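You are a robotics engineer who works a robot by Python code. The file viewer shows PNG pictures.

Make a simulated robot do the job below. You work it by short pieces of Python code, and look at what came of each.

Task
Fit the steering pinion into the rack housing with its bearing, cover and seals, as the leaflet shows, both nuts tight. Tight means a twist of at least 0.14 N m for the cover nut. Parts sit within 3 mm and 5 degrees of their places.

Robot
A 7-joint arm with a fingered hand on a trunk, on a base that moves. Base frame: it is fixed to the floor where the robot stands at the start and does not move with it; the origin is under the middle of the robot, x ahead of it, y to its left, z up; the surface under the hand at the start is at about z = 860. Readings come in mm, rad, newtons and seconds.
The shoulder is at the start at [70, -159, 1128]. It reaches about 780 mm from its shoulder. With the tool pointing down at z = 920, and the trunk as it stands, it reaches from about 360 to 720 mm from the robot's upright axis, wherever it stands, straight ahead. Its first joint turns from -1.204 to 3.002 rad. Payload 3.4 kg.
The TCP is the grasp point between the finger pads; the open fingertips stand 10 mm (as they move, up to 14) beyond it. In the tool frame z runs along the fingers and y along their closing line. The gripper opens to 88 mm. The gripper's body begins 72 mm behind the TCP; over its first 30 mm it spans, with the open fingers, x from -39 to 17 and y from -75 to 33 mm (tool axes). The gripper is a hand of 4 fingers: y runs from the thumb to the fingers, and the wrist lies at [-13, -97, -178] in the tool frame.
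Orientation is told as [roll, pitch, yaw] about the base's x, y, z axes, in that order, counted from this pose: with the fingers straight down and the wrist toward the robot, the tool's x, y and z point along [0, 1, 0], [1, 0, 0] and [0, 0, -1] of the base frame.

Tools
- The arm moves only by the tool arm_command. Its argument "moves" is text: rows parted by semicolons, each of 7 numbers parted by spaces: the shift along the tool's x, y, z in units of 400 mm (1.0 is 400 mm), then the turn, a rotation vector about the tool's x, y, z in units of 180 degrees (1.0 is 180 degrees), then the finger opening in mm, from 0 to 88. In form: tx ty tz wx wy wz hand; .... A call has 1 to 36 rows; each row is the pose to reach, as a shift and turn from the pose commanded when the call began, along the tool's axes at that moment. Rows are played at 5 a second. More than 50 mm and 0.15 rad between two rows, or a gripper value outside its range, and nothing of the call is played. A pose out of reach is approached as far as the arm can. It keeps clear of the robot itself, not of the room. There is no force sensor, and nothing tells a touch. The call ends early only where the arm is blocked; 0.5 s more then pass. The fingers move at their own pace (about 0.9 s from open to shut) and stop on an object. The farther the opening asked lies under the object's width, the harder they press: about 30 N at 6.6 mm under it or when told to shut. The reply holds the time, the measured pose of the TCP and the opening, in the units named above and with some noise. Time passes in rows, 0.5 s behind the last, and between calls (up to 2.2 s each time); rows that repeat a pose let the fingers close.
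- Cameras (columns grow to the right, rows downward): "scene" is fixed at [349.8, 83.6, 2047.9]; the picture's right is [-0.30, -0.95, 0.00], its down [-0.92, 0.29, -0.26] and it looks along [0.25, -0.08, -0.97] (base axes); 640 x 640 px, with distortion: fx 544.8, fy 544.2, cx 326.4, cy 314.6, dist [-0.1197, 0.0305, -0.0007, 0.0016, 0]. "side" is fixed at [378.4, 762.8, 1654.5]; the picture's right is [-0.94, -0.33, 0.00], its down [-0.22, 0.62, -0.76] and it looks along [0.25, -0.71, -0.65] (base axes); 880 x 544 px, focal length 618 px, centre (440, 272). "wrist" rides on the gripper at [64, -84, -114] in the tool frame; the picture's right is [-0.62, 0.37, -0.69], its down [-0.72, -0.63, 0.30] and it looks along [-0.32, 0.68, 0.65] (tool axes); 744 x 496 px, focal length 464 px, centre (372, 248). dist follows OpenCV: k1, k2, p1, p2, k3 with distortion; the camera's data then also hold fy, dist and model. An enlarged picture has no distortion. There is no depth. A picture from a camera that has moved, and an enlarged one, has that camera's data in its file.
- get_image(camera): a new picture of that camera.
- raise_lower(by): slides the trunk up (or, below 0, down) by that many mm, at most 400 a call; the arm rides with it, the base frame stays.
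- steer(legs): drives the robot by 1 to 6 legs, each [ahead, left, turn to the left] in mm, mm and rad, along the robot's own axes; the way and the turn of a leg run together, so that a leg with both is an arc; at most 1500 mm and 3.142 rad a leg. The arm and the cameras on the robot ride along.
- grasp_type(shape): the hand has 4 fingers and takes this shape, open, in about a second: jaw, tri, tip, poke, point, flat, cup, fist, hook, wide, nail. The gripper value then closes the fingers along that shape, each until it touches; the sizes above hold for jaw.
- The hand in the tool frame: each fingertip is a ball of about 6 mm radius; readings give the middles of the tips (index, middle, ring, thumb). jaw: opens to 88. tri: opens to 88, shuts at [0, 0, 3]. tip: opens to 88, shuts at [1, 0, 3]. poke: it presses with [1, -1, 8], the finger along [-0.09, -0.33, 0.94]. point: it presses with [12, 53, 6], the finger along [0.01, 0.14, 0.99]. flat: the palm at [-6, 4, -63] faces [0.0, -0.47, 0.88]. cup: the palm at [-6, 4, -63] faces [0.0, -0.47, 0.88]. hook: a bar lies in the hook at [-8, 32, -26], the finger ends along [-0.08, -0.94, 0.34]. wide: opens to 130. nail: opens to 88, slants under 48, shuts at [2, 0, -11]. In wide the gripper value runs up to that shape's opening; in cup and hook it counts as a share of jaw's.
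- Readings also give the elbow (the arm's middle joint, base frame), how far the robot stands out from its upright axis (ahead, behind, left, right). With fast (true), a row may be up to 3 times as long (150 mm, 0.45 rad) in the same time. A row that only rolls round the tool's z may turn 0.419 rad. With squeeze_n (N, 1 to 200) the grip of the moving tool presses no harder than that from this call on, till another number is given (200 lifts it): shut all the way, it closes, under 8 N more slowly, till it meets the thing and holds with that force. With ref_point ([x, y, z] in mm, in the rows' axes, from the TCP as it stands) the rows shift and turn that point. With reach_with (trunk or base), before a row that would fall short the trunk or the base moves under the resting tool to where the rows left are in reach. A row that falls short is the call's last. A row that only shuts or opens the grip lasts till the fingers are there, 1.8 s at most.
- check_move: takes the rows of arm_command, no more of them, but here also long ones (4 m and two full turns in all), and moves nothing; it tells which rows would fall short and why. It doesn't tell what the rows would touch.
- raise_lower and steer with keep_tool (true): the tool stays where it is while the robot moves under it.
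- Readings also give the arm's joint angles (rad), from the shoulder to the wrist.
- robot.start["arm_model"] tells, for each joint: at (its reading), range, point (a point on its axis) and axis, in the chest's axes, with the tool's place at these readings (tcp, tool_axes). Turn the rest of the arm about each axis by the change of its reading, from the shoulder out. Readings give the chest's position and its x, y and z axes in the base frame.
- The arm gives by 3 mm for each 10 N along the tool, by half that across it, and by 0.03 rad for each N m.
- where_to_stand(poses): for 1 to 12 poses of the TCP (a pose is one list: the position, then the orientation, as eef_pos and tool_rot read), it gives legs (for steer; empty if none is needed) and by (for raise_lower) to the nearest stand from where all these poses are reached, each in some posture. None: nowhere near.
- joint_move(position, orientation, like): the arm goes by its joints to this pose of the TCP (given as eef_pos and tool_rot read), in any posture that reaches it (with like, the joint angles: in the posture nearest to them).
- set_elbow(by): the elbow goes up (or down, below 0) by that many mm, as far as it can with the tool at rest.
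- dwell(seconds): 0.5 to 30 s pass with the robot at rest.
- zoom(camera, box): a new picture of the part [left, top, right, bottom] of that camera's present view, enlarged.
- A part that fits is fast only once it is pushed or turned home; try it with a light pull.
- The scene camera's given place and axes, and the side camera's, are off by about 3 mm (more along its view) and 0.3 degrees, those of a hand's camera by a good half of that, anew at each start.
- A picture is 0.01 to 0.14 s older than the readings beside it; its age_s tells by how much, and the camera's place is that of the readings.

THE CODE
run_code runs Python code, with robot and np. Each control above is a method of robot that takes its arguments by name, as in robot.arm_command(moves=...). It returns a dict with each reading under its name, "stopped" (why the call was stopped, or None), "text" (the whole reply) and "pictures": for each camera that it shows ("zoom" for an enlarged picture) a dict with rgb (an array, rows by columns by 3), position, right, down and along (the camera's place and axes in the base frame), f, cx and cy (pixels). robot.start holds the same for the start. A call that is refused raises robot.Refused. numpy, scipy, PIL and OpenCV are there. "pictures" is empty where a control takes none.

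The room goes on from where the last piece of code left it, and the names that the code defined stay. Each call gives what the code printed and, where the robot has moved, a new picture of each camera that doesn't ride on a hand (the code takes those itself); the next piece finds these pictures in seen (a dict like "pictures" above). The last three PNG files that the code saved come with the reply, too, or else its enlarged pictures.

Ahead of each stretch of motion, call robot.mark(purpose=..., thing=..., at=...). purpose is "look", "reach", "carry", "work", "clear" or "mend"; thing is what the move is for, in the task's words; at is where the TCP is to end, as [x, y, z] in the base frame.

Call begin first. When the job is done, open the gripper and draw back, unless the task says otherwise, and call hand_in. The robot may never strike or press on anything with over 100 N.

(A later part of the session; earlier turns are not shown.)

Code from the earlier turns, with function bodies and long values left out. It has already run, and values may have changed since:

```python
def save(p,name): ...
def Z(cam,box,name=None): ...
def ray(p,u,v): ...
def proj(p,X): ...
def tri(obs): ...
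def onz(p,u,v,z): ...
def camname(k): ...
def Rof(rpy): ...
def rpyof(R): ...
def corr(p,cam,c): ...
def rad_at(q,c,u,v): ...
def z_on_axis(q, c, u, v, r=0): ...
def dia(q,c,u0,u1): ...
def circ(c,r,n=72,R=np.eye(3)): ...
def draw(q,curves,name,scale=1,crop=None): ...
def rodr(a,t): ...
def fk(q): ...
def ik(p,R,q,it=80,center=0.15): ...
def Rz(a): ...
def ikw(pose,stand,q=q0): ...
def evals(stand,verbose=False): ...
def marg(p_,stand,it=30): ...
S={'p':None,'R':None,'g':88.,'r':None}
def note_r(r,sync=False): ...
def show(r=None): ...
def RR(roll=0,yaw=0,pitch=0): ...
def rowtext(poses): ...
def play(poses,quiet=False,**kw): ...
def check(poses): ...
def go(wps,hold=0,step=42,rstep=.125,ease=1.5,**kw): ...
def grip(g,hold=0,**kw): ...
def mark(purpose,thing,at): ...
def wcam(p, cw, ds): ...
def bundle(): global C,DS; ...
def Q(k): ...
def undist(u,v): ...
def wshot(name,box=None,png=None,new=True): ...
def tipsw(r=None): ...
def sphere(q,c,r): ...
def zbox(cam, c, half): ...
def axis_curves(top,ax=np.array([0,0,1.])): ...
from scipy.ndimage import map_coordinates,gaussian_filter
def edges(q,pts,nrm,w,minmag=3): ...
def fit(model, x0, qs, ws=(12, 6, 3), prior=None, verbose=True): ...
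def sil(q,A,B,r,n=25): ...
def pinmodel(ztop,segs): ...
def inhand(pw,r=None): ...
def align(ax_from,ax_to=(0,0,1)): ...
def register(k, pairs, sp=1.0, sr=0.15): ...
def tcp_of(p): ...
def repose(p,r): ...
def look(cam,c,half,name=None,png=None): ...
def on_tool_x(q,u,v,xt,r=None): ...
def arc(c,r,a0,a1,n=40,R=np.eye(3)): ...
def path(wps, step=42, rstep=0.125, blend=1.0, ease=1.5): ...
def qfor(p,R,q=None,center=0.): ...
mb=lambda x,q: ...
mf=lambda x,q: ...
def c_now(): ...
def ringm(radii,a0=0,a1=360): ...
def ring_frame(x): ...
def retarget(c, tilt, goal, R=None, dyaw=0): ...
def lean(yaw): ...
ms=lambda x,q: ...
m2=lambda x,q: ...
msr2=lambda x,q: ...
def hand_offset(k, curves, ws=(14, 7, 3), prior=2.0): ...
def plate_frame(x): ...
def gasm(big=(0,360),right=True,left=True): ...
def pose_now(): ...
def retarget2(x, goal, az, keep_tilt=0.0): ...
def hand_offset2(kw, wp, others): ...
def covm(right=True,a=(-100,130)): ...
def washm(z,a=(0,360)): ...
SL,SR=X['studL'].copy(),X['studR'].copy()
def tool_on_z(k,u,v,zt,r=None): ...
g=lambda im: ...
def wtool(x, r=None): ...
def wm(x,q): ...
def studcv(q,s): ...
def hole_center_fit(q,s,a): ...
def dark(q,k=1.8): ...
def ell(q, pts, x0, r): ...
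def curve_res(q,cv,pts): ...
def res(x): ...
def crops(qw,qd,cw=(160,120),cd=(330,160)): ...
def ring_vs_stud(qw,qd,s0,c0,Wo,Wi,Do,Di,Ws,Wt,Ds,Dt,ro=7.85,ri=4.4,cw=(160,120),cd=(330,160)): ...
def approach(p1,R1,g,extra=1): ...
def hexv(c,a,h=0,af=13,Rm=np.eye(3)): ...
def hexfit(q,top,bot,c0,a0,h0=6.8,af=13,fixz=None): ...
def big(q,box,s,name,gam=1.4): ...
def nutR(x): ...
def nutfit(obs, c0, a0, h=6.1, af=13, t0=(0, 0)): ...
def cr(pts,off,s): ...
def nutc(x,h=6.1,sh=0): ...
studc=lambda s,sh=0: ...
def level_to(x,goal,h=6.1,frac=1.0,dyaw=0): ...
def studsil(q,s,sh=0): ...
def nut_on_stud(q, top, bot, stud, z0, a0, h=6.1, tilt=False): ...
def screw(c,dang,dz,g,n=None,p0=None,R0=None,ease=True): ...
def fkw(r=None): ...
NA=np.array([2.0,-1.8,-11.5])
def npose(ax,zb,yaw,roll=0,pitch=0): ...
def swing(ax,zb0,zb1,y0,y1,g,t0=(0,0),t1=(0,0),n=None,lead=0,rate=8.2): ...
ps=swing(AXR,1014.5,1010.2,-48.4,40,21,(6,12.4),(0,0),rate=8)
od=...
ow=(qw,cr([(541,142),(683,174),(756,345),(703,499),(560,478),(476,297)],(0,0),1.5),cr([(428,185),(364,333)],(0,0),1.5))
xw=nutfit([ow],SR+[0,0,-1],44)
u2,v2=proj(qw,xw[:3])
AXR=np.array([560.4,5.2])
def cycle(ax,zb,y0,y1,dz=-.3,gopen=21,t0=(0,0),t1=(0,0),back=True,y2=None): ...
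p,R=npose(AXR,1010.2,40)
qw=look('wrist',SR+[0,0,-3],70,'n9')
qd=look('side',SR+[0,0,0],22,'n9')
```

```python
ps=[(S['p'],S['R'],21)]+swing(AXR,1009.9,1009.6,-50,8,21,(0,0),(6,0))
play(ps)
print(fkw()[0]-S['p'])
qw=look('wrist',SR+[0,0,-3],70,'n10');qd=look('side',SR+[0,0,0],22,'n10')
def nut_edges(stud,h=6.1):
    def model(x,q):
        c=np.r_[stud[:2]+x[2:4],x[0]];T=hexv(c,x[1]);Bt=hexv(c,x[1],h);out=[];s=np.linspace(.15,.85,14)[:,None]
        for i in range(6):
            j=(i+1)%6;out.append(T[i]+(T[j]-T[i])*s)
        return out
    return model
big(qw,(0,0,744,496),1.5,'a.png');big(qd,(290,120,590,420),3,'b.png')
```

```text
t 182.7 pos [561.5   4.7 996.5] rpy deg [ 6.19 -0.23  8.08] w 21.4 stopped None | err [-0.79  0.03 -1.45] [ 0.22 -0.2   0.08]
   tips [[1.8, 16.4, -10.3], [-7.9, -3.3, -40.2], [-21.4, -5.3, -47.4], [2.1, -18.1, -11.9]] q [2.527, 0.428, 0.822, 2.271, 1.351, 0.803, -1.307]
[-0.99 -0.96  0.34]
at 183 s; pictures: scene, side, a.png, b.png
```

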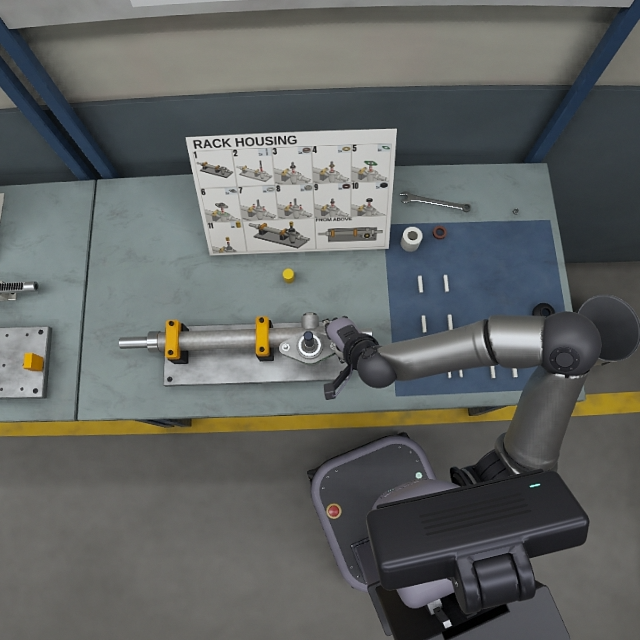

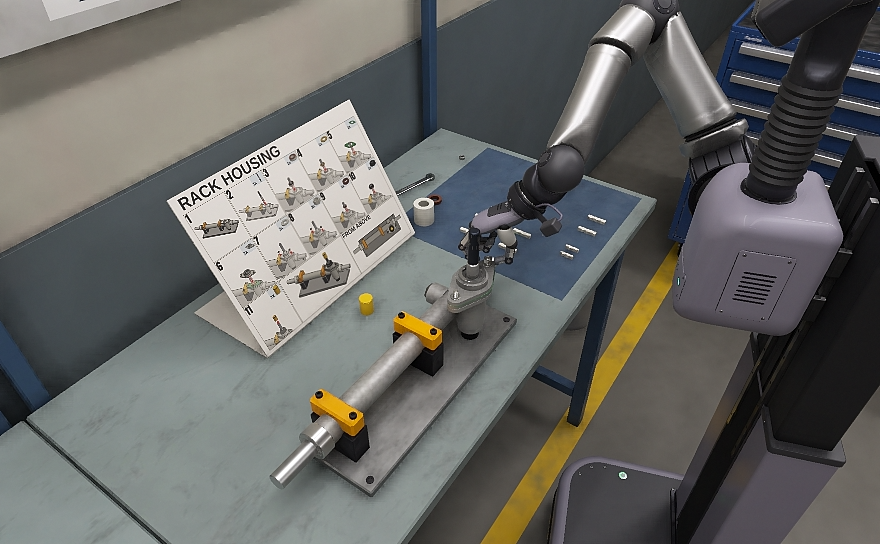

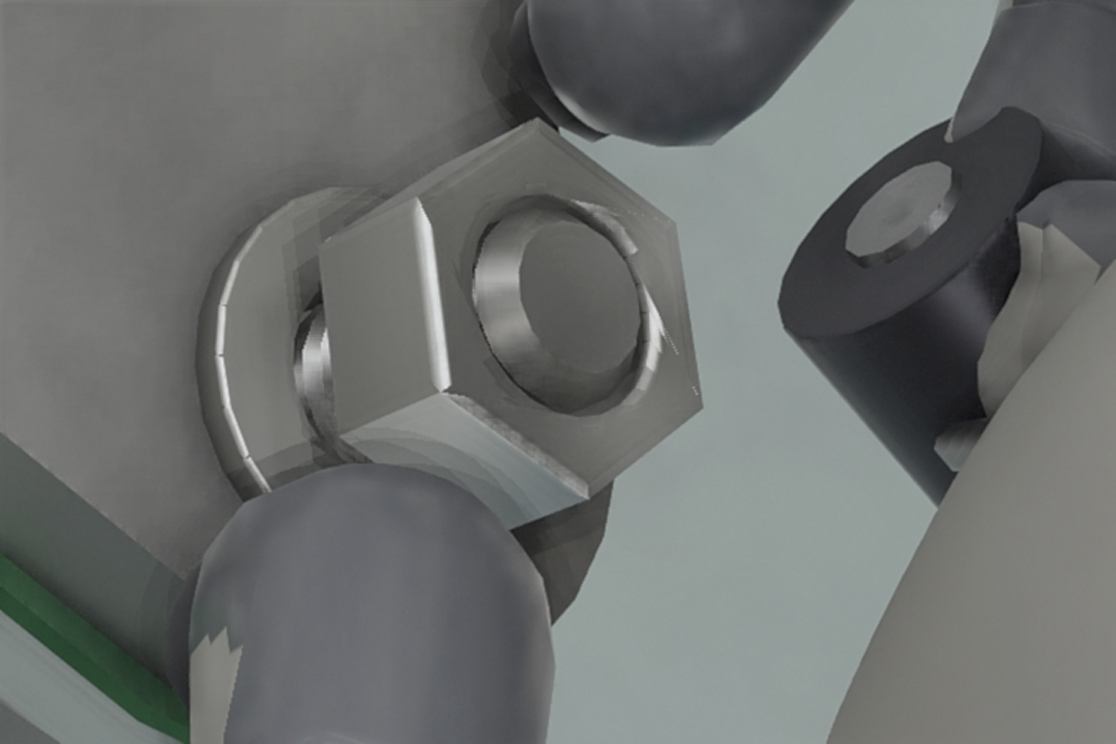

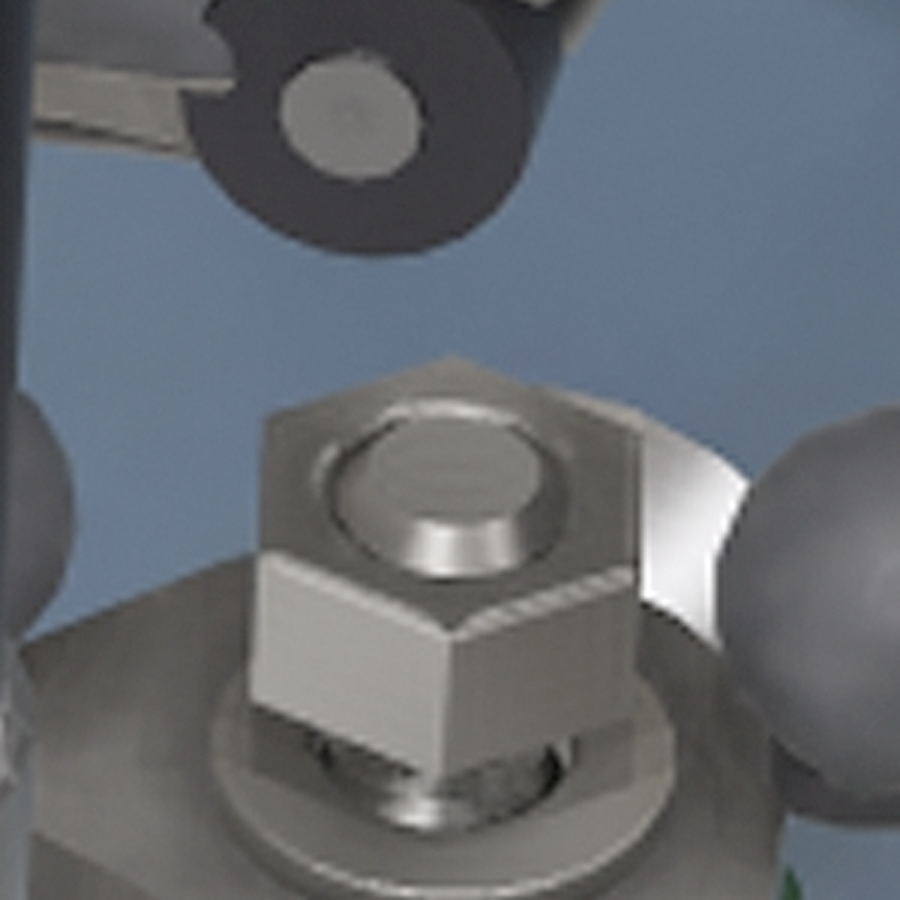

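```python
od=(qd,cr([(453,355),(641,420),(638,572),(450,631),(259,557),(267,418)],(290,120),3),cr([(249,703),(441,782),(632,718)],(290,120),3))
y=nut_on_stud(*od,SR,1012,44)
ow=(qw,cr([(537,117),(676,222),(704,408),(588,499),(443,391),(415,197)],(0,0),1.5),cr([(320,244),(336,436)],(0,0),1.5))
xw=nutfit([ow],SR+[0,0,-1],44);print('tool',inhand(xw[:3]))
u2,v2=proj(qw,xw[:3]);tt=np.array(S['r']['fingertips'])
for zt in (-14.5,-13.5,-12.5):
    c=tool_on_z('n10_wrist',u2,v2,zt);print(zt,c,'index',S['R']@(tt[0]-c),'thumb',S['R']@(tt[3]-c))
```

```text
z,ang,dx,dy,tilt [1011.58   45.84   -0.14   -0.03    0.03    0.01] rms 1.47
nut [ 559.24    4.96 1010.77    0.35   -0.14   45.49    0.      0.      0.  ] rms 1.04
tool [  2.11  -2.15 -14.14]
-14.5 [  2.34  -2.46 -14.5 ] index [18.69  2.53 -4.23] thumb [-15.49  -2.14  -2.61]
-13.5 [  1.71  -1.61 -13.5 ] index [17.77  2.93 -3.17] thumb [-16.41  -1.74  -1.55]
-12.5 [  1.08  -0.75 -12.5 ] index [16.86  3.32 -2.11] thumb [-17.33  -1.35  -0.49]
at 183 s; pictures: none, as the robot has not moved
```

```python
def rub(pc,R,yaw,n,b=6.7,a=10,g=21,dz=0,enter=True,leave=True):
    ey=Rz(np.radians(yaw))@[1.,0,0];ex=Rz(np.radians(yaw))@[0,1.,0]
    cyc=[(-.9,.85),(-1,.3),(-1,-.3),(-.9,-.85),(0,-1.05),(.9,-.85),(1,-.3),(1,.3),(.9,.85),(0,1.05)]
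    pts=([(0,.7)] if enter else [])+cyc*n
    if leave: pts=pts[:-1]+[(0,.6),(0,0)]
    return [(pc+ey*u*b+ex*v*a+[0,0,dz*(i+1)/len(pts)],R,g) for i,(u,v) in enumerate(pts)]
cN=S['p']+S['R']@np.array([2.0,-.9,-11.2])   # middle between the tips
cN[:2]-=(Rz(np.radians(8))@[1.1,0,0])[:2];cN[2]+=.4
Rr=RR(6,8,-2);pc=cN-Rr@np.array([2.0,-.9,-11.2]);print(cN,pc-S['p'])
ps=rub(pc,Rr,8,2);play(ps)
qw=look('wrist',SR+[0,0,-3],70,'n11');qd=look('side',SR+[0,0,0],22,'n11')
big(qw,(0,0,744,496),1.5,'a.png');big(qd,(290,120,590,420),3,'b.png')
```

```text
[ 560.2    5.2 1009.7] [-0.7  -0.1   0.44]
t 187.7 pos [561.    4.4 996.8] rpy deg [ 5.9  -2.18  8.14] w 21.2 stopped None | err [-0.59 -0.17 -1.59] [-0.07 -0.19  0.13]
   tips [[1.6, 15.7, -11.6], [-7.9, -3.3, -40.2], [-21.4, -5.3, -47.4], [2.3, -17.4, -12.1]] q [2.543, 0.415, 0.812, 2.297, 1.288, 0.805, -1.243]
at 188 s; pictures: scene, side, a.png, b.png
```

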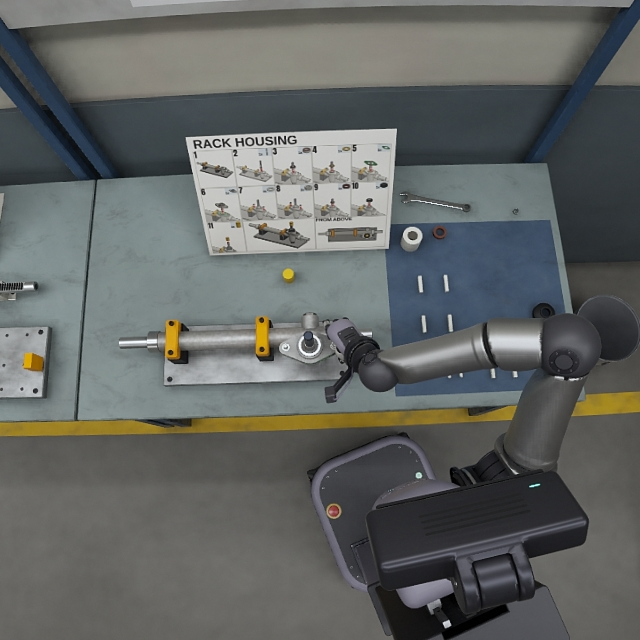

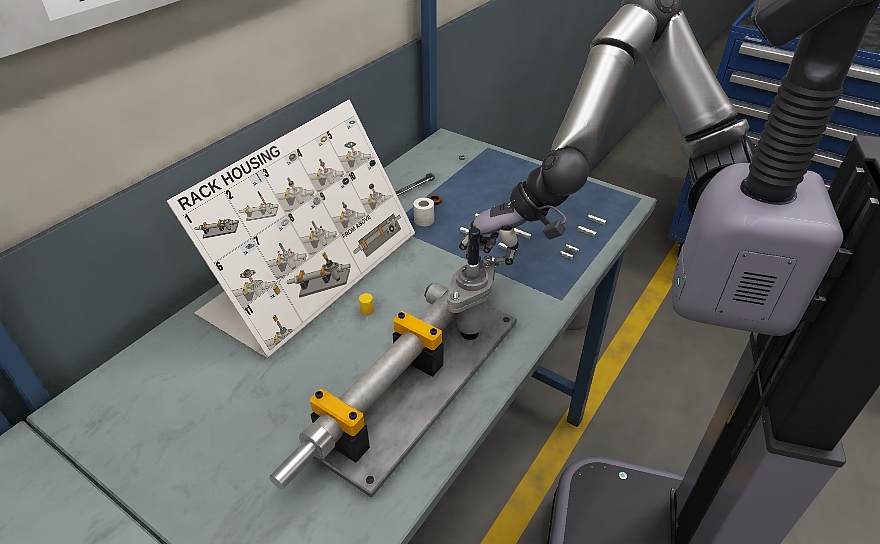

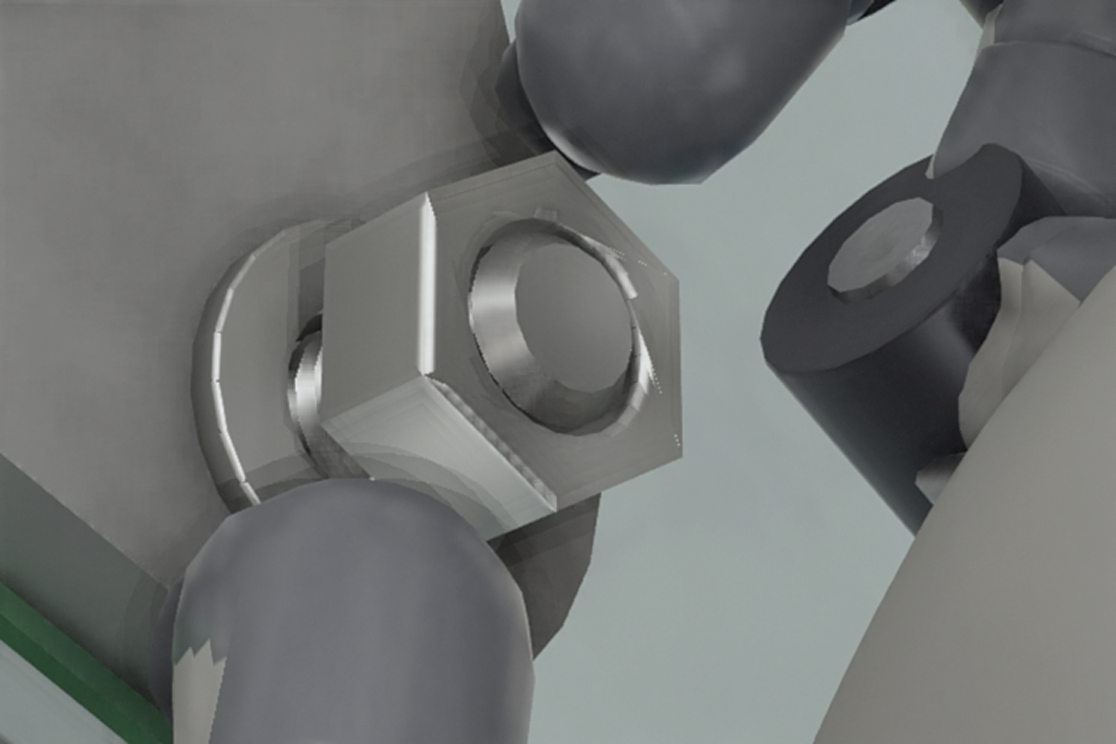

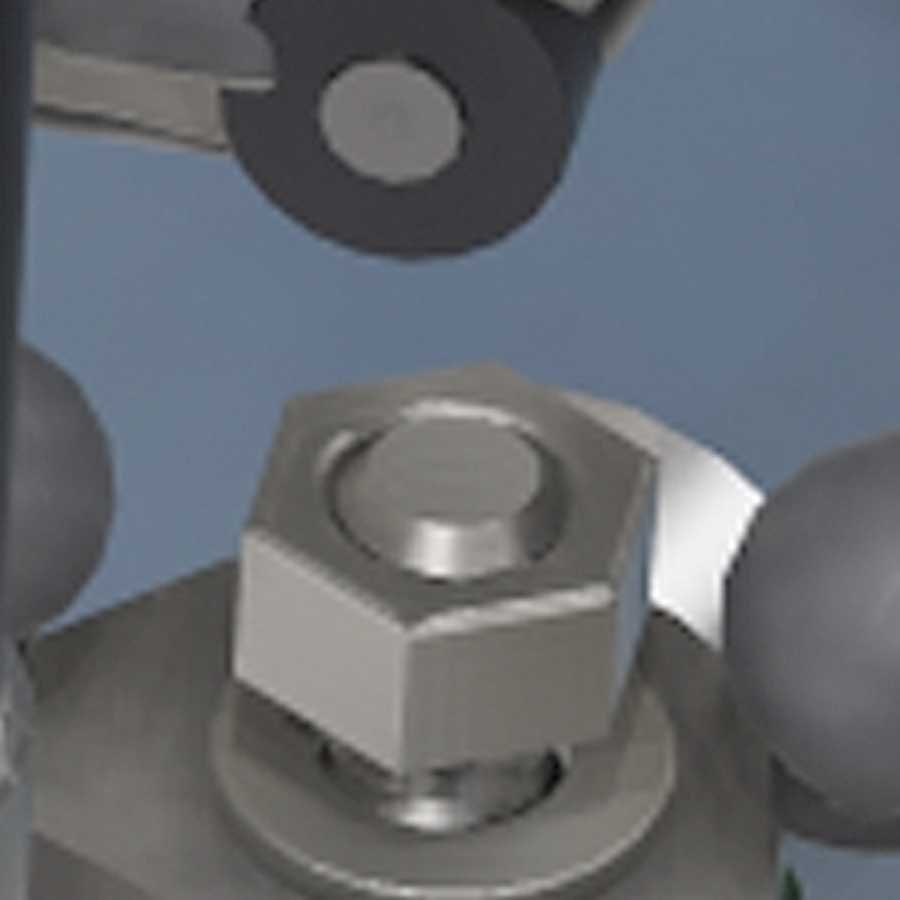

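```python
ey=Rz(np.radians(8))@[1.,0,0];ex=Rz(np.radians(8))@[0,1.,0]
L=lambda u,v,z=0:(pc+ey*u+ex*v+[0,0,z],Rr,21)
play([L(-1,8),L(-7.5,10),L(-8.5,6),L(-8.5,2),L(-8.5,0)])
print(fkw()[0]-S['p'])
qw=look('wrist',SR+[0,0,-3],70,'n12');qd=look('side',SR+[0,0,0],22,'n12')
big(qw,(0,0,744,496),1.5,'a.png');big(qd,(290,120,590,420),3,'b.png')
```

```text
t 189.2 pos [553.7   3.5 997.8] rpy deg [ 6.02 -2.18  8.14] w 21.9 stopped None | err [ 0.52  0.11 -0.59] [ 0.04 -0.17  0.14]
   tips [[1.7, 17.7, -10.1], [-7.9, -3.3, -40.2], [-21.4, -5.3, -47.4], [2.3, -17.4, -12.1]] q [2.557, 0.419, 0.817, 2.325, 1.286, 0.812, -1.222]
[-0.43 -0.59  0.7 ]
at 189 s; pictures: scene, side, a.png, b.png
```

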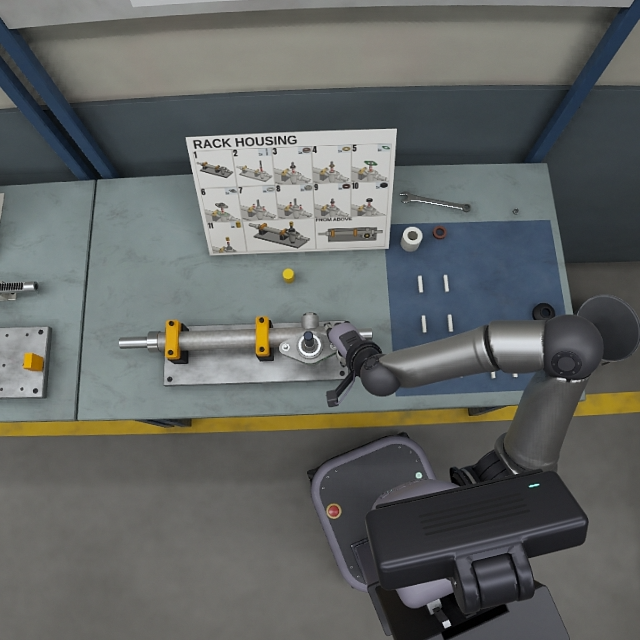

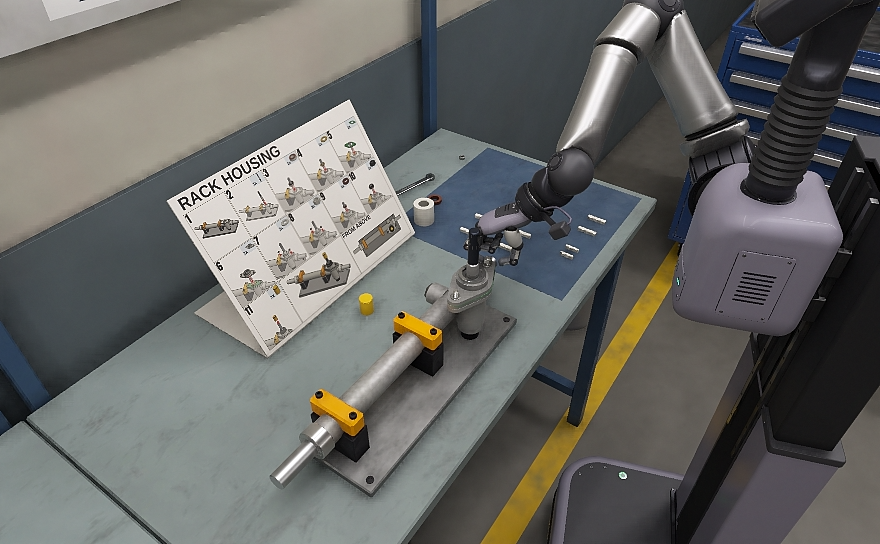

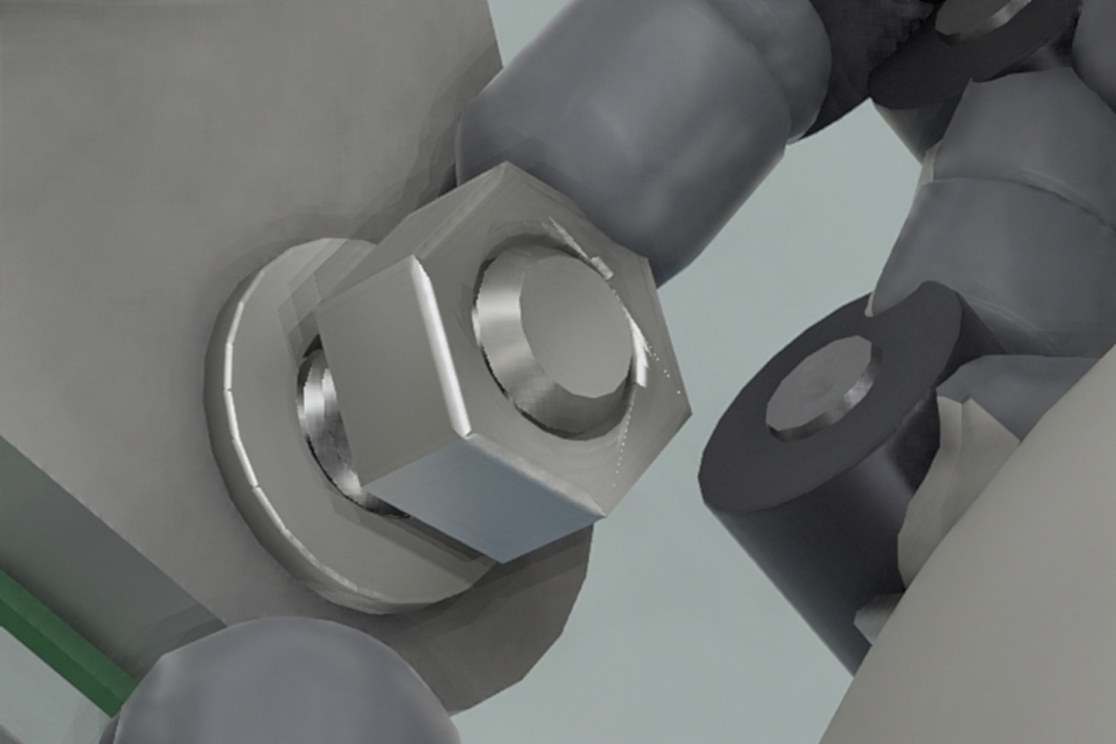

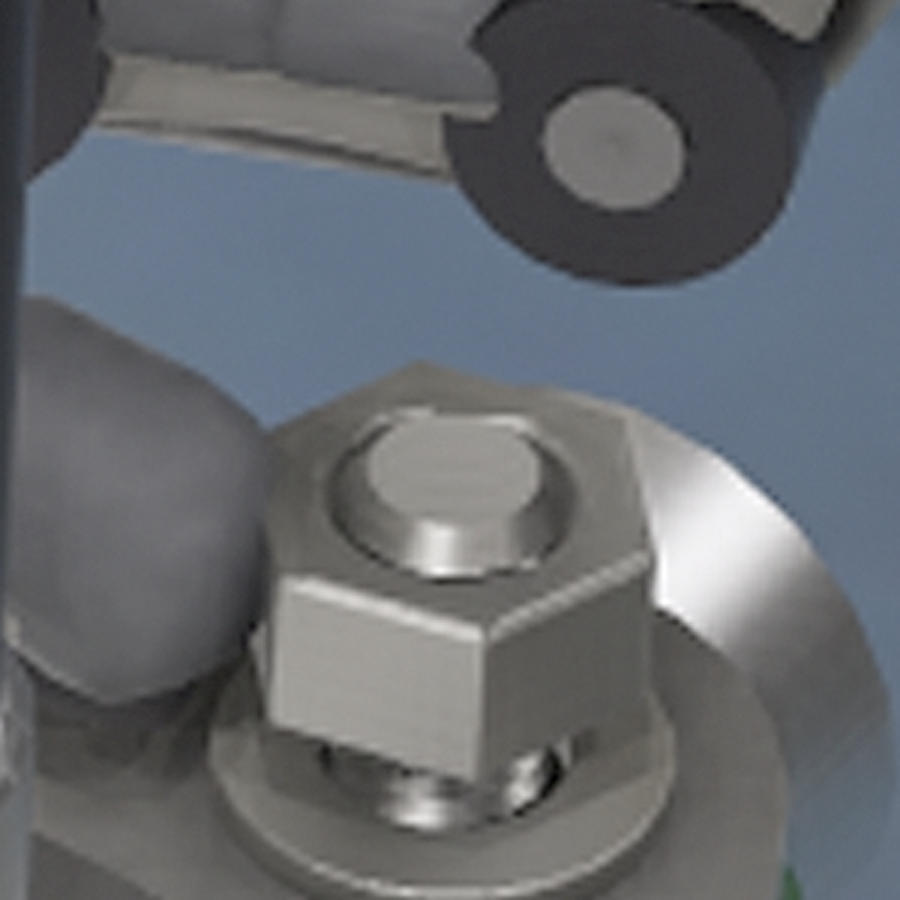

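```python
def nut_track(q,stud,z0,zr=1.0,h=6.1,verbose=True,off=(-.14,-.03)):
    if 'gr' not in q:
        sm=gaussian_filter(q['rgb'].astype(float),(1.2,1.2,0));q['gr']=(np.gradient(sm,axis=1),np.gradient(sm,axis=0))
    gx,gy=q['gr'];s=np.linspace(.12,.88,12)[:,None];c2=stud[:2]+off
    dcam=q['position'][:2]-c2;dcam/=np.linalg.norm(dcam)
    def score(z,a):
        T=hexv(np.r_[c2,z],a,0,13.05);Bt=T-[0,0,h];segs=[]
        for i in range(6):
            j=(i+1)%6;nrm=(T[i]+T[j])[:2]/2-c2;nrm/=np.linalg.norm(nrm);f=nrm@dcam
            if f<.15: segs.append((T[i],T[j]))
            else: segs.append((Bt[i],Bt[j]))
            n2=(T[i]-np.r_[c2,z])[:2]/7.5
            if n2@dcam>-.45: segs.append((T[i]-[0,0,.5],Bt[i]))
        A=proj(q,np.array([a_ for a_,b_ in segs]));Bq=proj(q,np.array([b_ for a_,b_ in segs]))
        t=Bq-A;ln=np.linalg.norm(t,axis=1);t/=ln[:,None];Pp=A[:,None,:]+(Bq-A)[:,None,:]*s[None];xy=[Pp[...,1]-.5,Pp[...,0]-.5]
        v=np.stack([map_coordinates(gx[...,c],xy,order=1)*(-t[:,1:2])+map_coordinates(gy[...,c],xy,order=1)*t[:,0:1] for c in range(3)],-1)
        return np.sqrt(np.linalg.norm(v,axis=-1)).mean()
    Zs=np.arange(z0-zr,z0+zr+.01,.15);As=np.arange(0,60,2.)
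    M=np.array([[score(z,a) for a in As] for z in Zs]);i,j=np.unravel_index(M.argmax(),M.shape)
    Z2=Zs[i]+np.arange(-.16,.17,.02);A2=As[j]+np.arange(-2,2.1,.5)
    M=np.array([[score(z,a) for a in A2] for z in Z2]);i,j=np.unravel_index(M.argmax(),M.shape)
    if verbose: print('z %.2f ang %.1f score %.2f'%(Z2[i],A2[j]%60,M.max()))
    return Z2[i],A2[j]%60
for k in ('n5','n7','n8','n9','n10','n11','n12'):
    print(k,end=' ');nut_track(Q(k+'_side'),SR,1011.6)
```

```text
n5 z 1011.82 ang 35.0 score 2.86
n7 z 1011.73 ang 46.0 score 3.21
n8 z 1011.69 ang 46.0 score 3.52
n9 z 1011.52 ang 45.5 score 3.04
n10 z 1011.50 ang 46.0 score 4.16
n11 z 1011.44 ang 35.0 score 4.13
n12 z 1011.31 ang 55.5 score 3.79
at 189 s; pictures: none, as the robot has not moved
```

```python
def rubcyc(L,b=9,z=0):
    idx=[L(-b+1,10.5,z),L(-b,5.5,z),L(-b,0,z),L(-b,-5.5,z),L(-b+1,-10.5,z),L(0,-11.5,z)]
    thb=[L(b-1,-10.5,z),L(b,-5.5,z),L(b,0,z),L(b,5.5,z),L(b-1,10.5,z),L(0,11.5,z)]
    return idx+thb
ps=rubcyc(L)[3:]+rubcyc(L)+rubcyc(L)
play(ps)
qw=look('wrist',SR+[0,0,-3],70,'n13');qd=look('side',SR+[0,0,0],22,'n13')
nut_track(qd,SR,1010,zr=1.8)
big(qw,(0,0,744,496),1.5,'a.png');big(qd,(290,120,590,420),3,'b.png')
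```

```text
t 196.7 pos [560.5  14.8 996.7] rpy deg [ 5.9  -2.18  8.14] w 20.4 stopped None | err [ 0.51 -1.16 -1.69] [-0.07 -0.19  0.13]
   tips [[1.8, 16.4, -9.1], [-7.9, -3.3, -40.2], [-21.4, -5.3, -47.4], [2.8, -16.0, -10.4]] q [2.532, 0.377, 0.834, 2.276, 1.304, 0.81, -1.223]
z 1010.21 ang 29.0 score 4.12
at 197 s; pictures: scene, side, a.png, b.png
```

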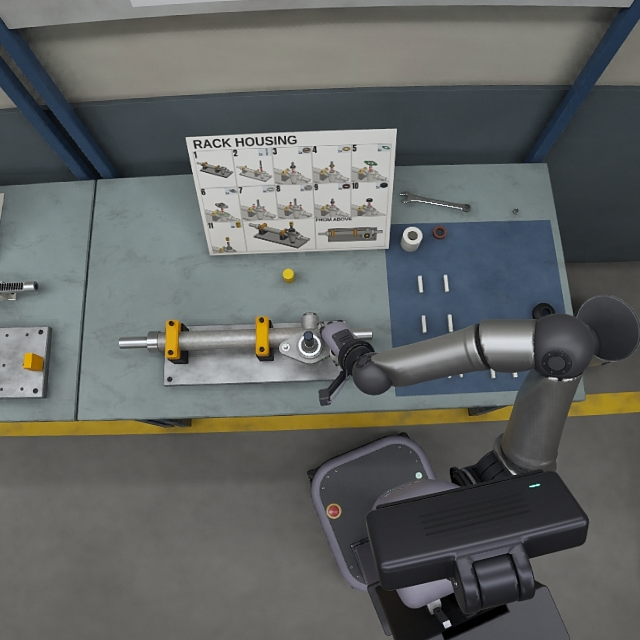

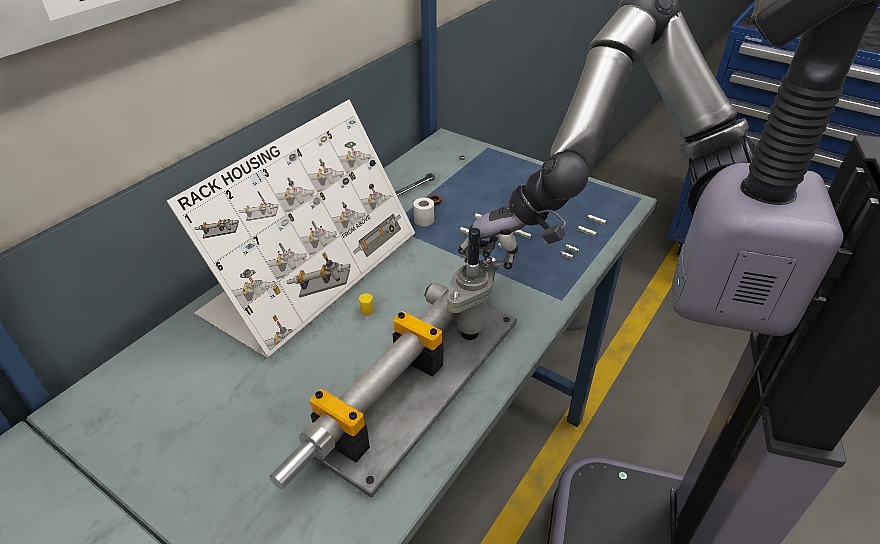

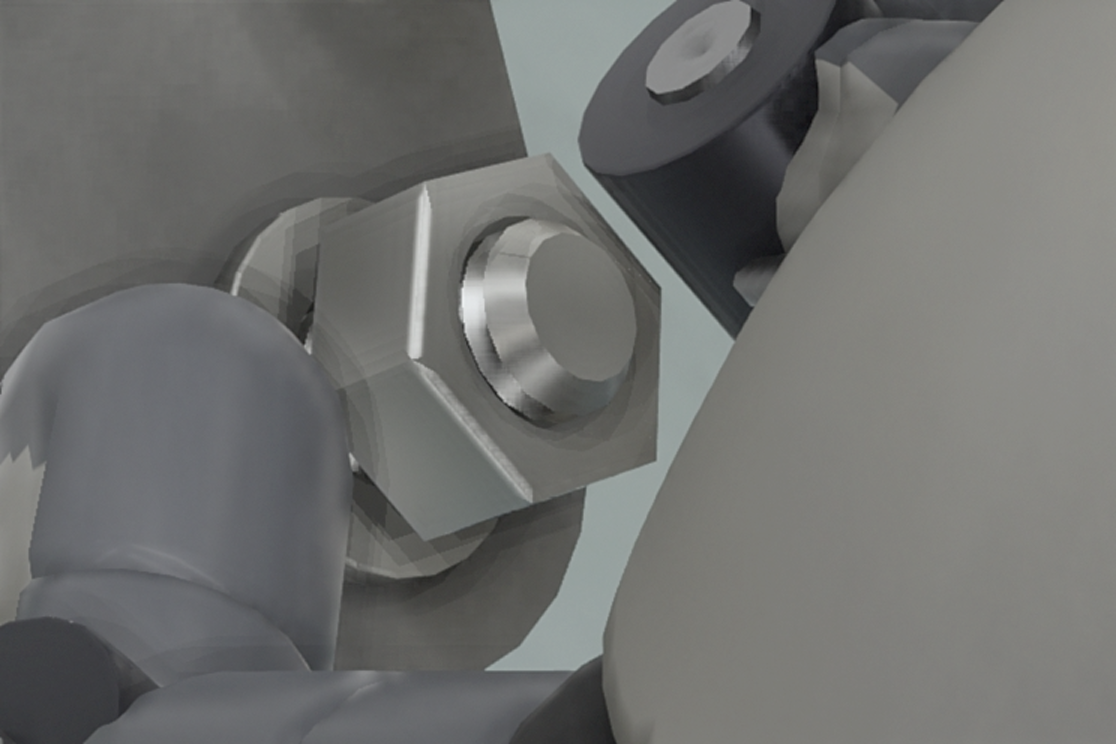

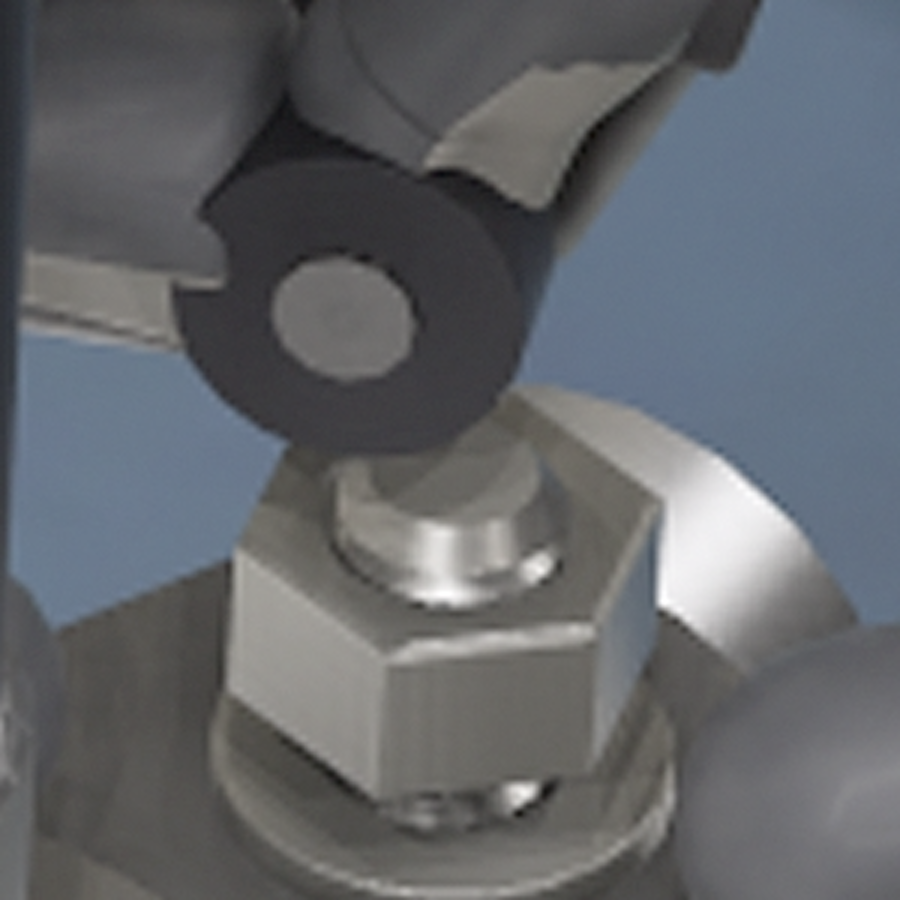

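```python
hub,e=tri([(qw,700/1.5,50/1.5),(qd,290+343/3,120+318/3)]);print(hub,e,inhand(hub))
print('disc r',np.linalg.norm(hub-qd['position'])*172/3/qd['f'])
print(tipsw())
qf=Z('side',[455,225,525,285],'a.png')
```

```text
[ 562.44   10.7  1023.34] [0.33, 0.33] [ -1.58   2.35 -26.88]
disc r 5.795813582742794
[[ 576.25   17.92 1006.55]
 [ 557.46    2.25 1035.72]
 [ 557.27  -12.09 1041.41]
 [ 544.03   14.18 1006.72]]
at 197 s; pictures: a.png
```

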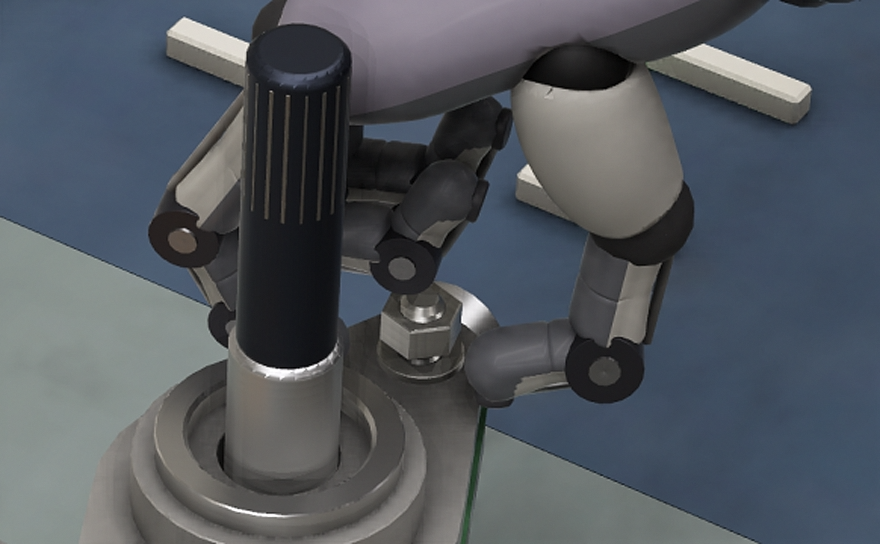

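```python
def rubcyc2(L,z=0,k=1):
    idx=[(-7,13),(-11.5,9.5),(-10,3.5),(-10,-3.5),(-11.5,-9),(-8,-13),(0,-13.5)]
    return [L(u*k,v,z) for u,v in idx]+[L(-u*k,-v,z) for u,v in idx]
play(rubcyc2(L)*2)
qw=look('wrist',SR+[0,0,-3],70,'n14');qd=look('side',SR+[0,0,0],22,'n14')
nut_track(qd,SR,1009,zr=1.5)
big(qw,(0,0,744,496),1.5,'a.png');big(qd,(290,120,590,420),3,'b.png')
```

```text
t 202.8 pos [558.1  17.  997. ] rpy deg [ 6.02 -2.18  8.02] w 21.6 stopped None | err [-1.62 -0.94 -1.39] [ 0.04 -0.17  0.02]
   tips [[2.4, 17.2, -10.3], [-7.9, -3.3, -40.2], [-21.4, -5.3, -47.4], [2.3, -16.8, -11.7]] q [2.529, 0.374, 0.841, 2.276, 1.302, 0.817, -1.216]
z 1009.36 ang 16.0 score 3.63
at 203 s; pictures: scene, side, a.png, b.png
```

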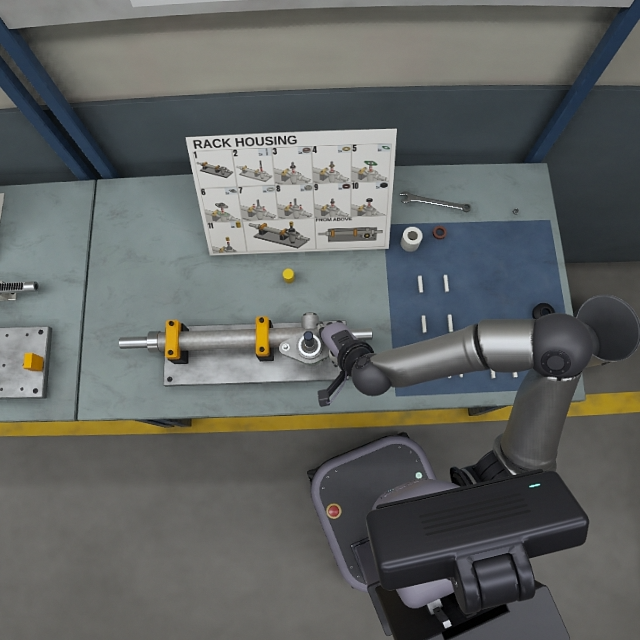

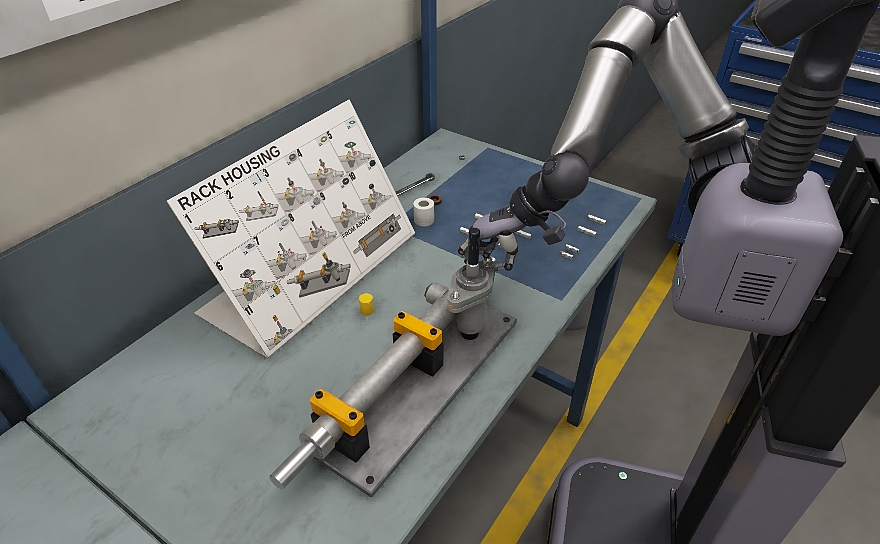

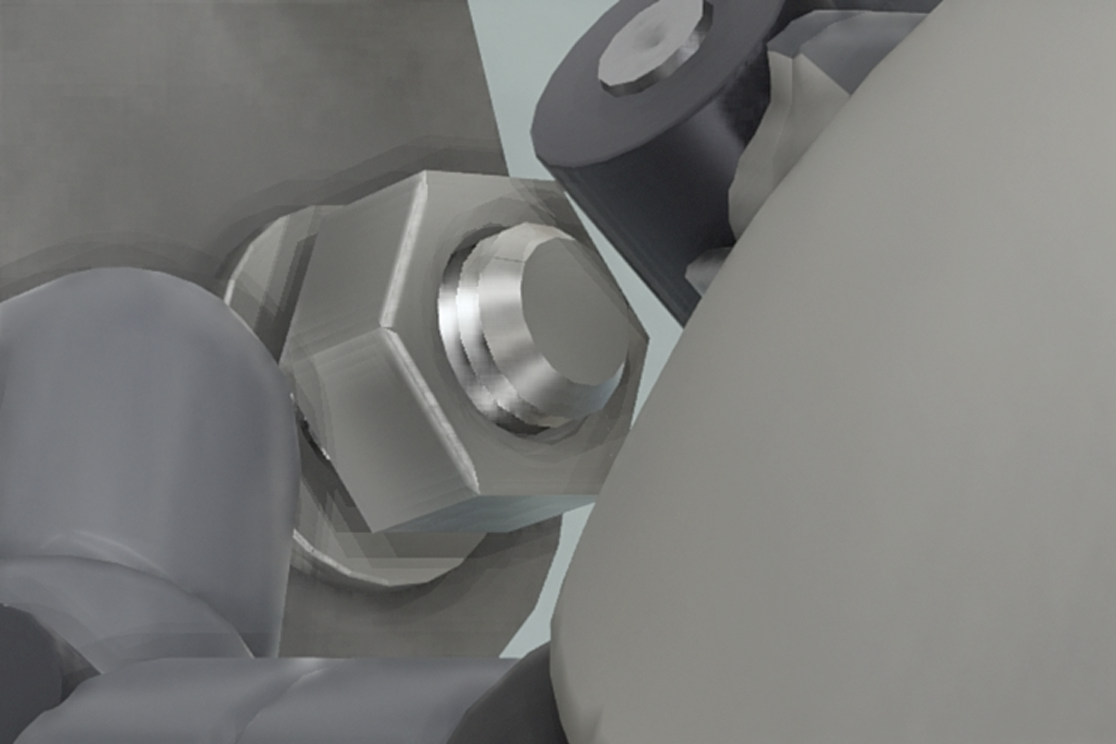

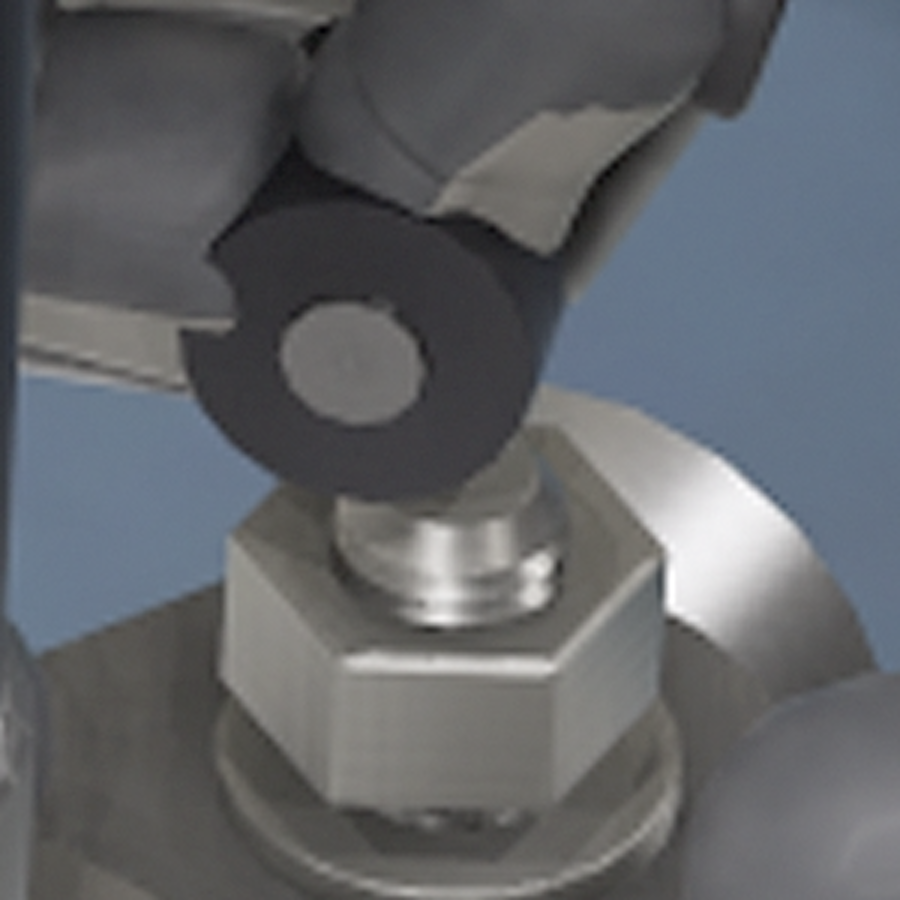

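```python
play(rubcyc(L,9.3)*3)
qw=look('wrist',SR+[0,0,-3],70,'n15');qd=look('side',SR+[0,0,0],22,'n15')
nut_track(qd,SR,1008.4,zr=1.2)
big(qw,(0,0,744,496),1.5,'a.png');big(qd,(290,160,590,460),3,'b.png')
```

```text
t 210.5 pos [558.7  15.9 996.5] rpy deg [ 6.02 -2.18  8.14] w 22.2 stopped None | err [-1.29 -0.06 -1.89] [ 0.04 -0.17  0.14]
   tips [[1.9, 17.2, -10.8], [-7.9, -3.3, -40.2], [-21.4, -5.3, -47.4], [2.3, -16.8, -11.7]] q [2.532, 0.377, 0.834, 2.278, 1.302, 0.812, -1.222]
z 1008.12 ang 26.5 score 3.45
at 211 s; pictures: scene, side, a.png, b.png
```

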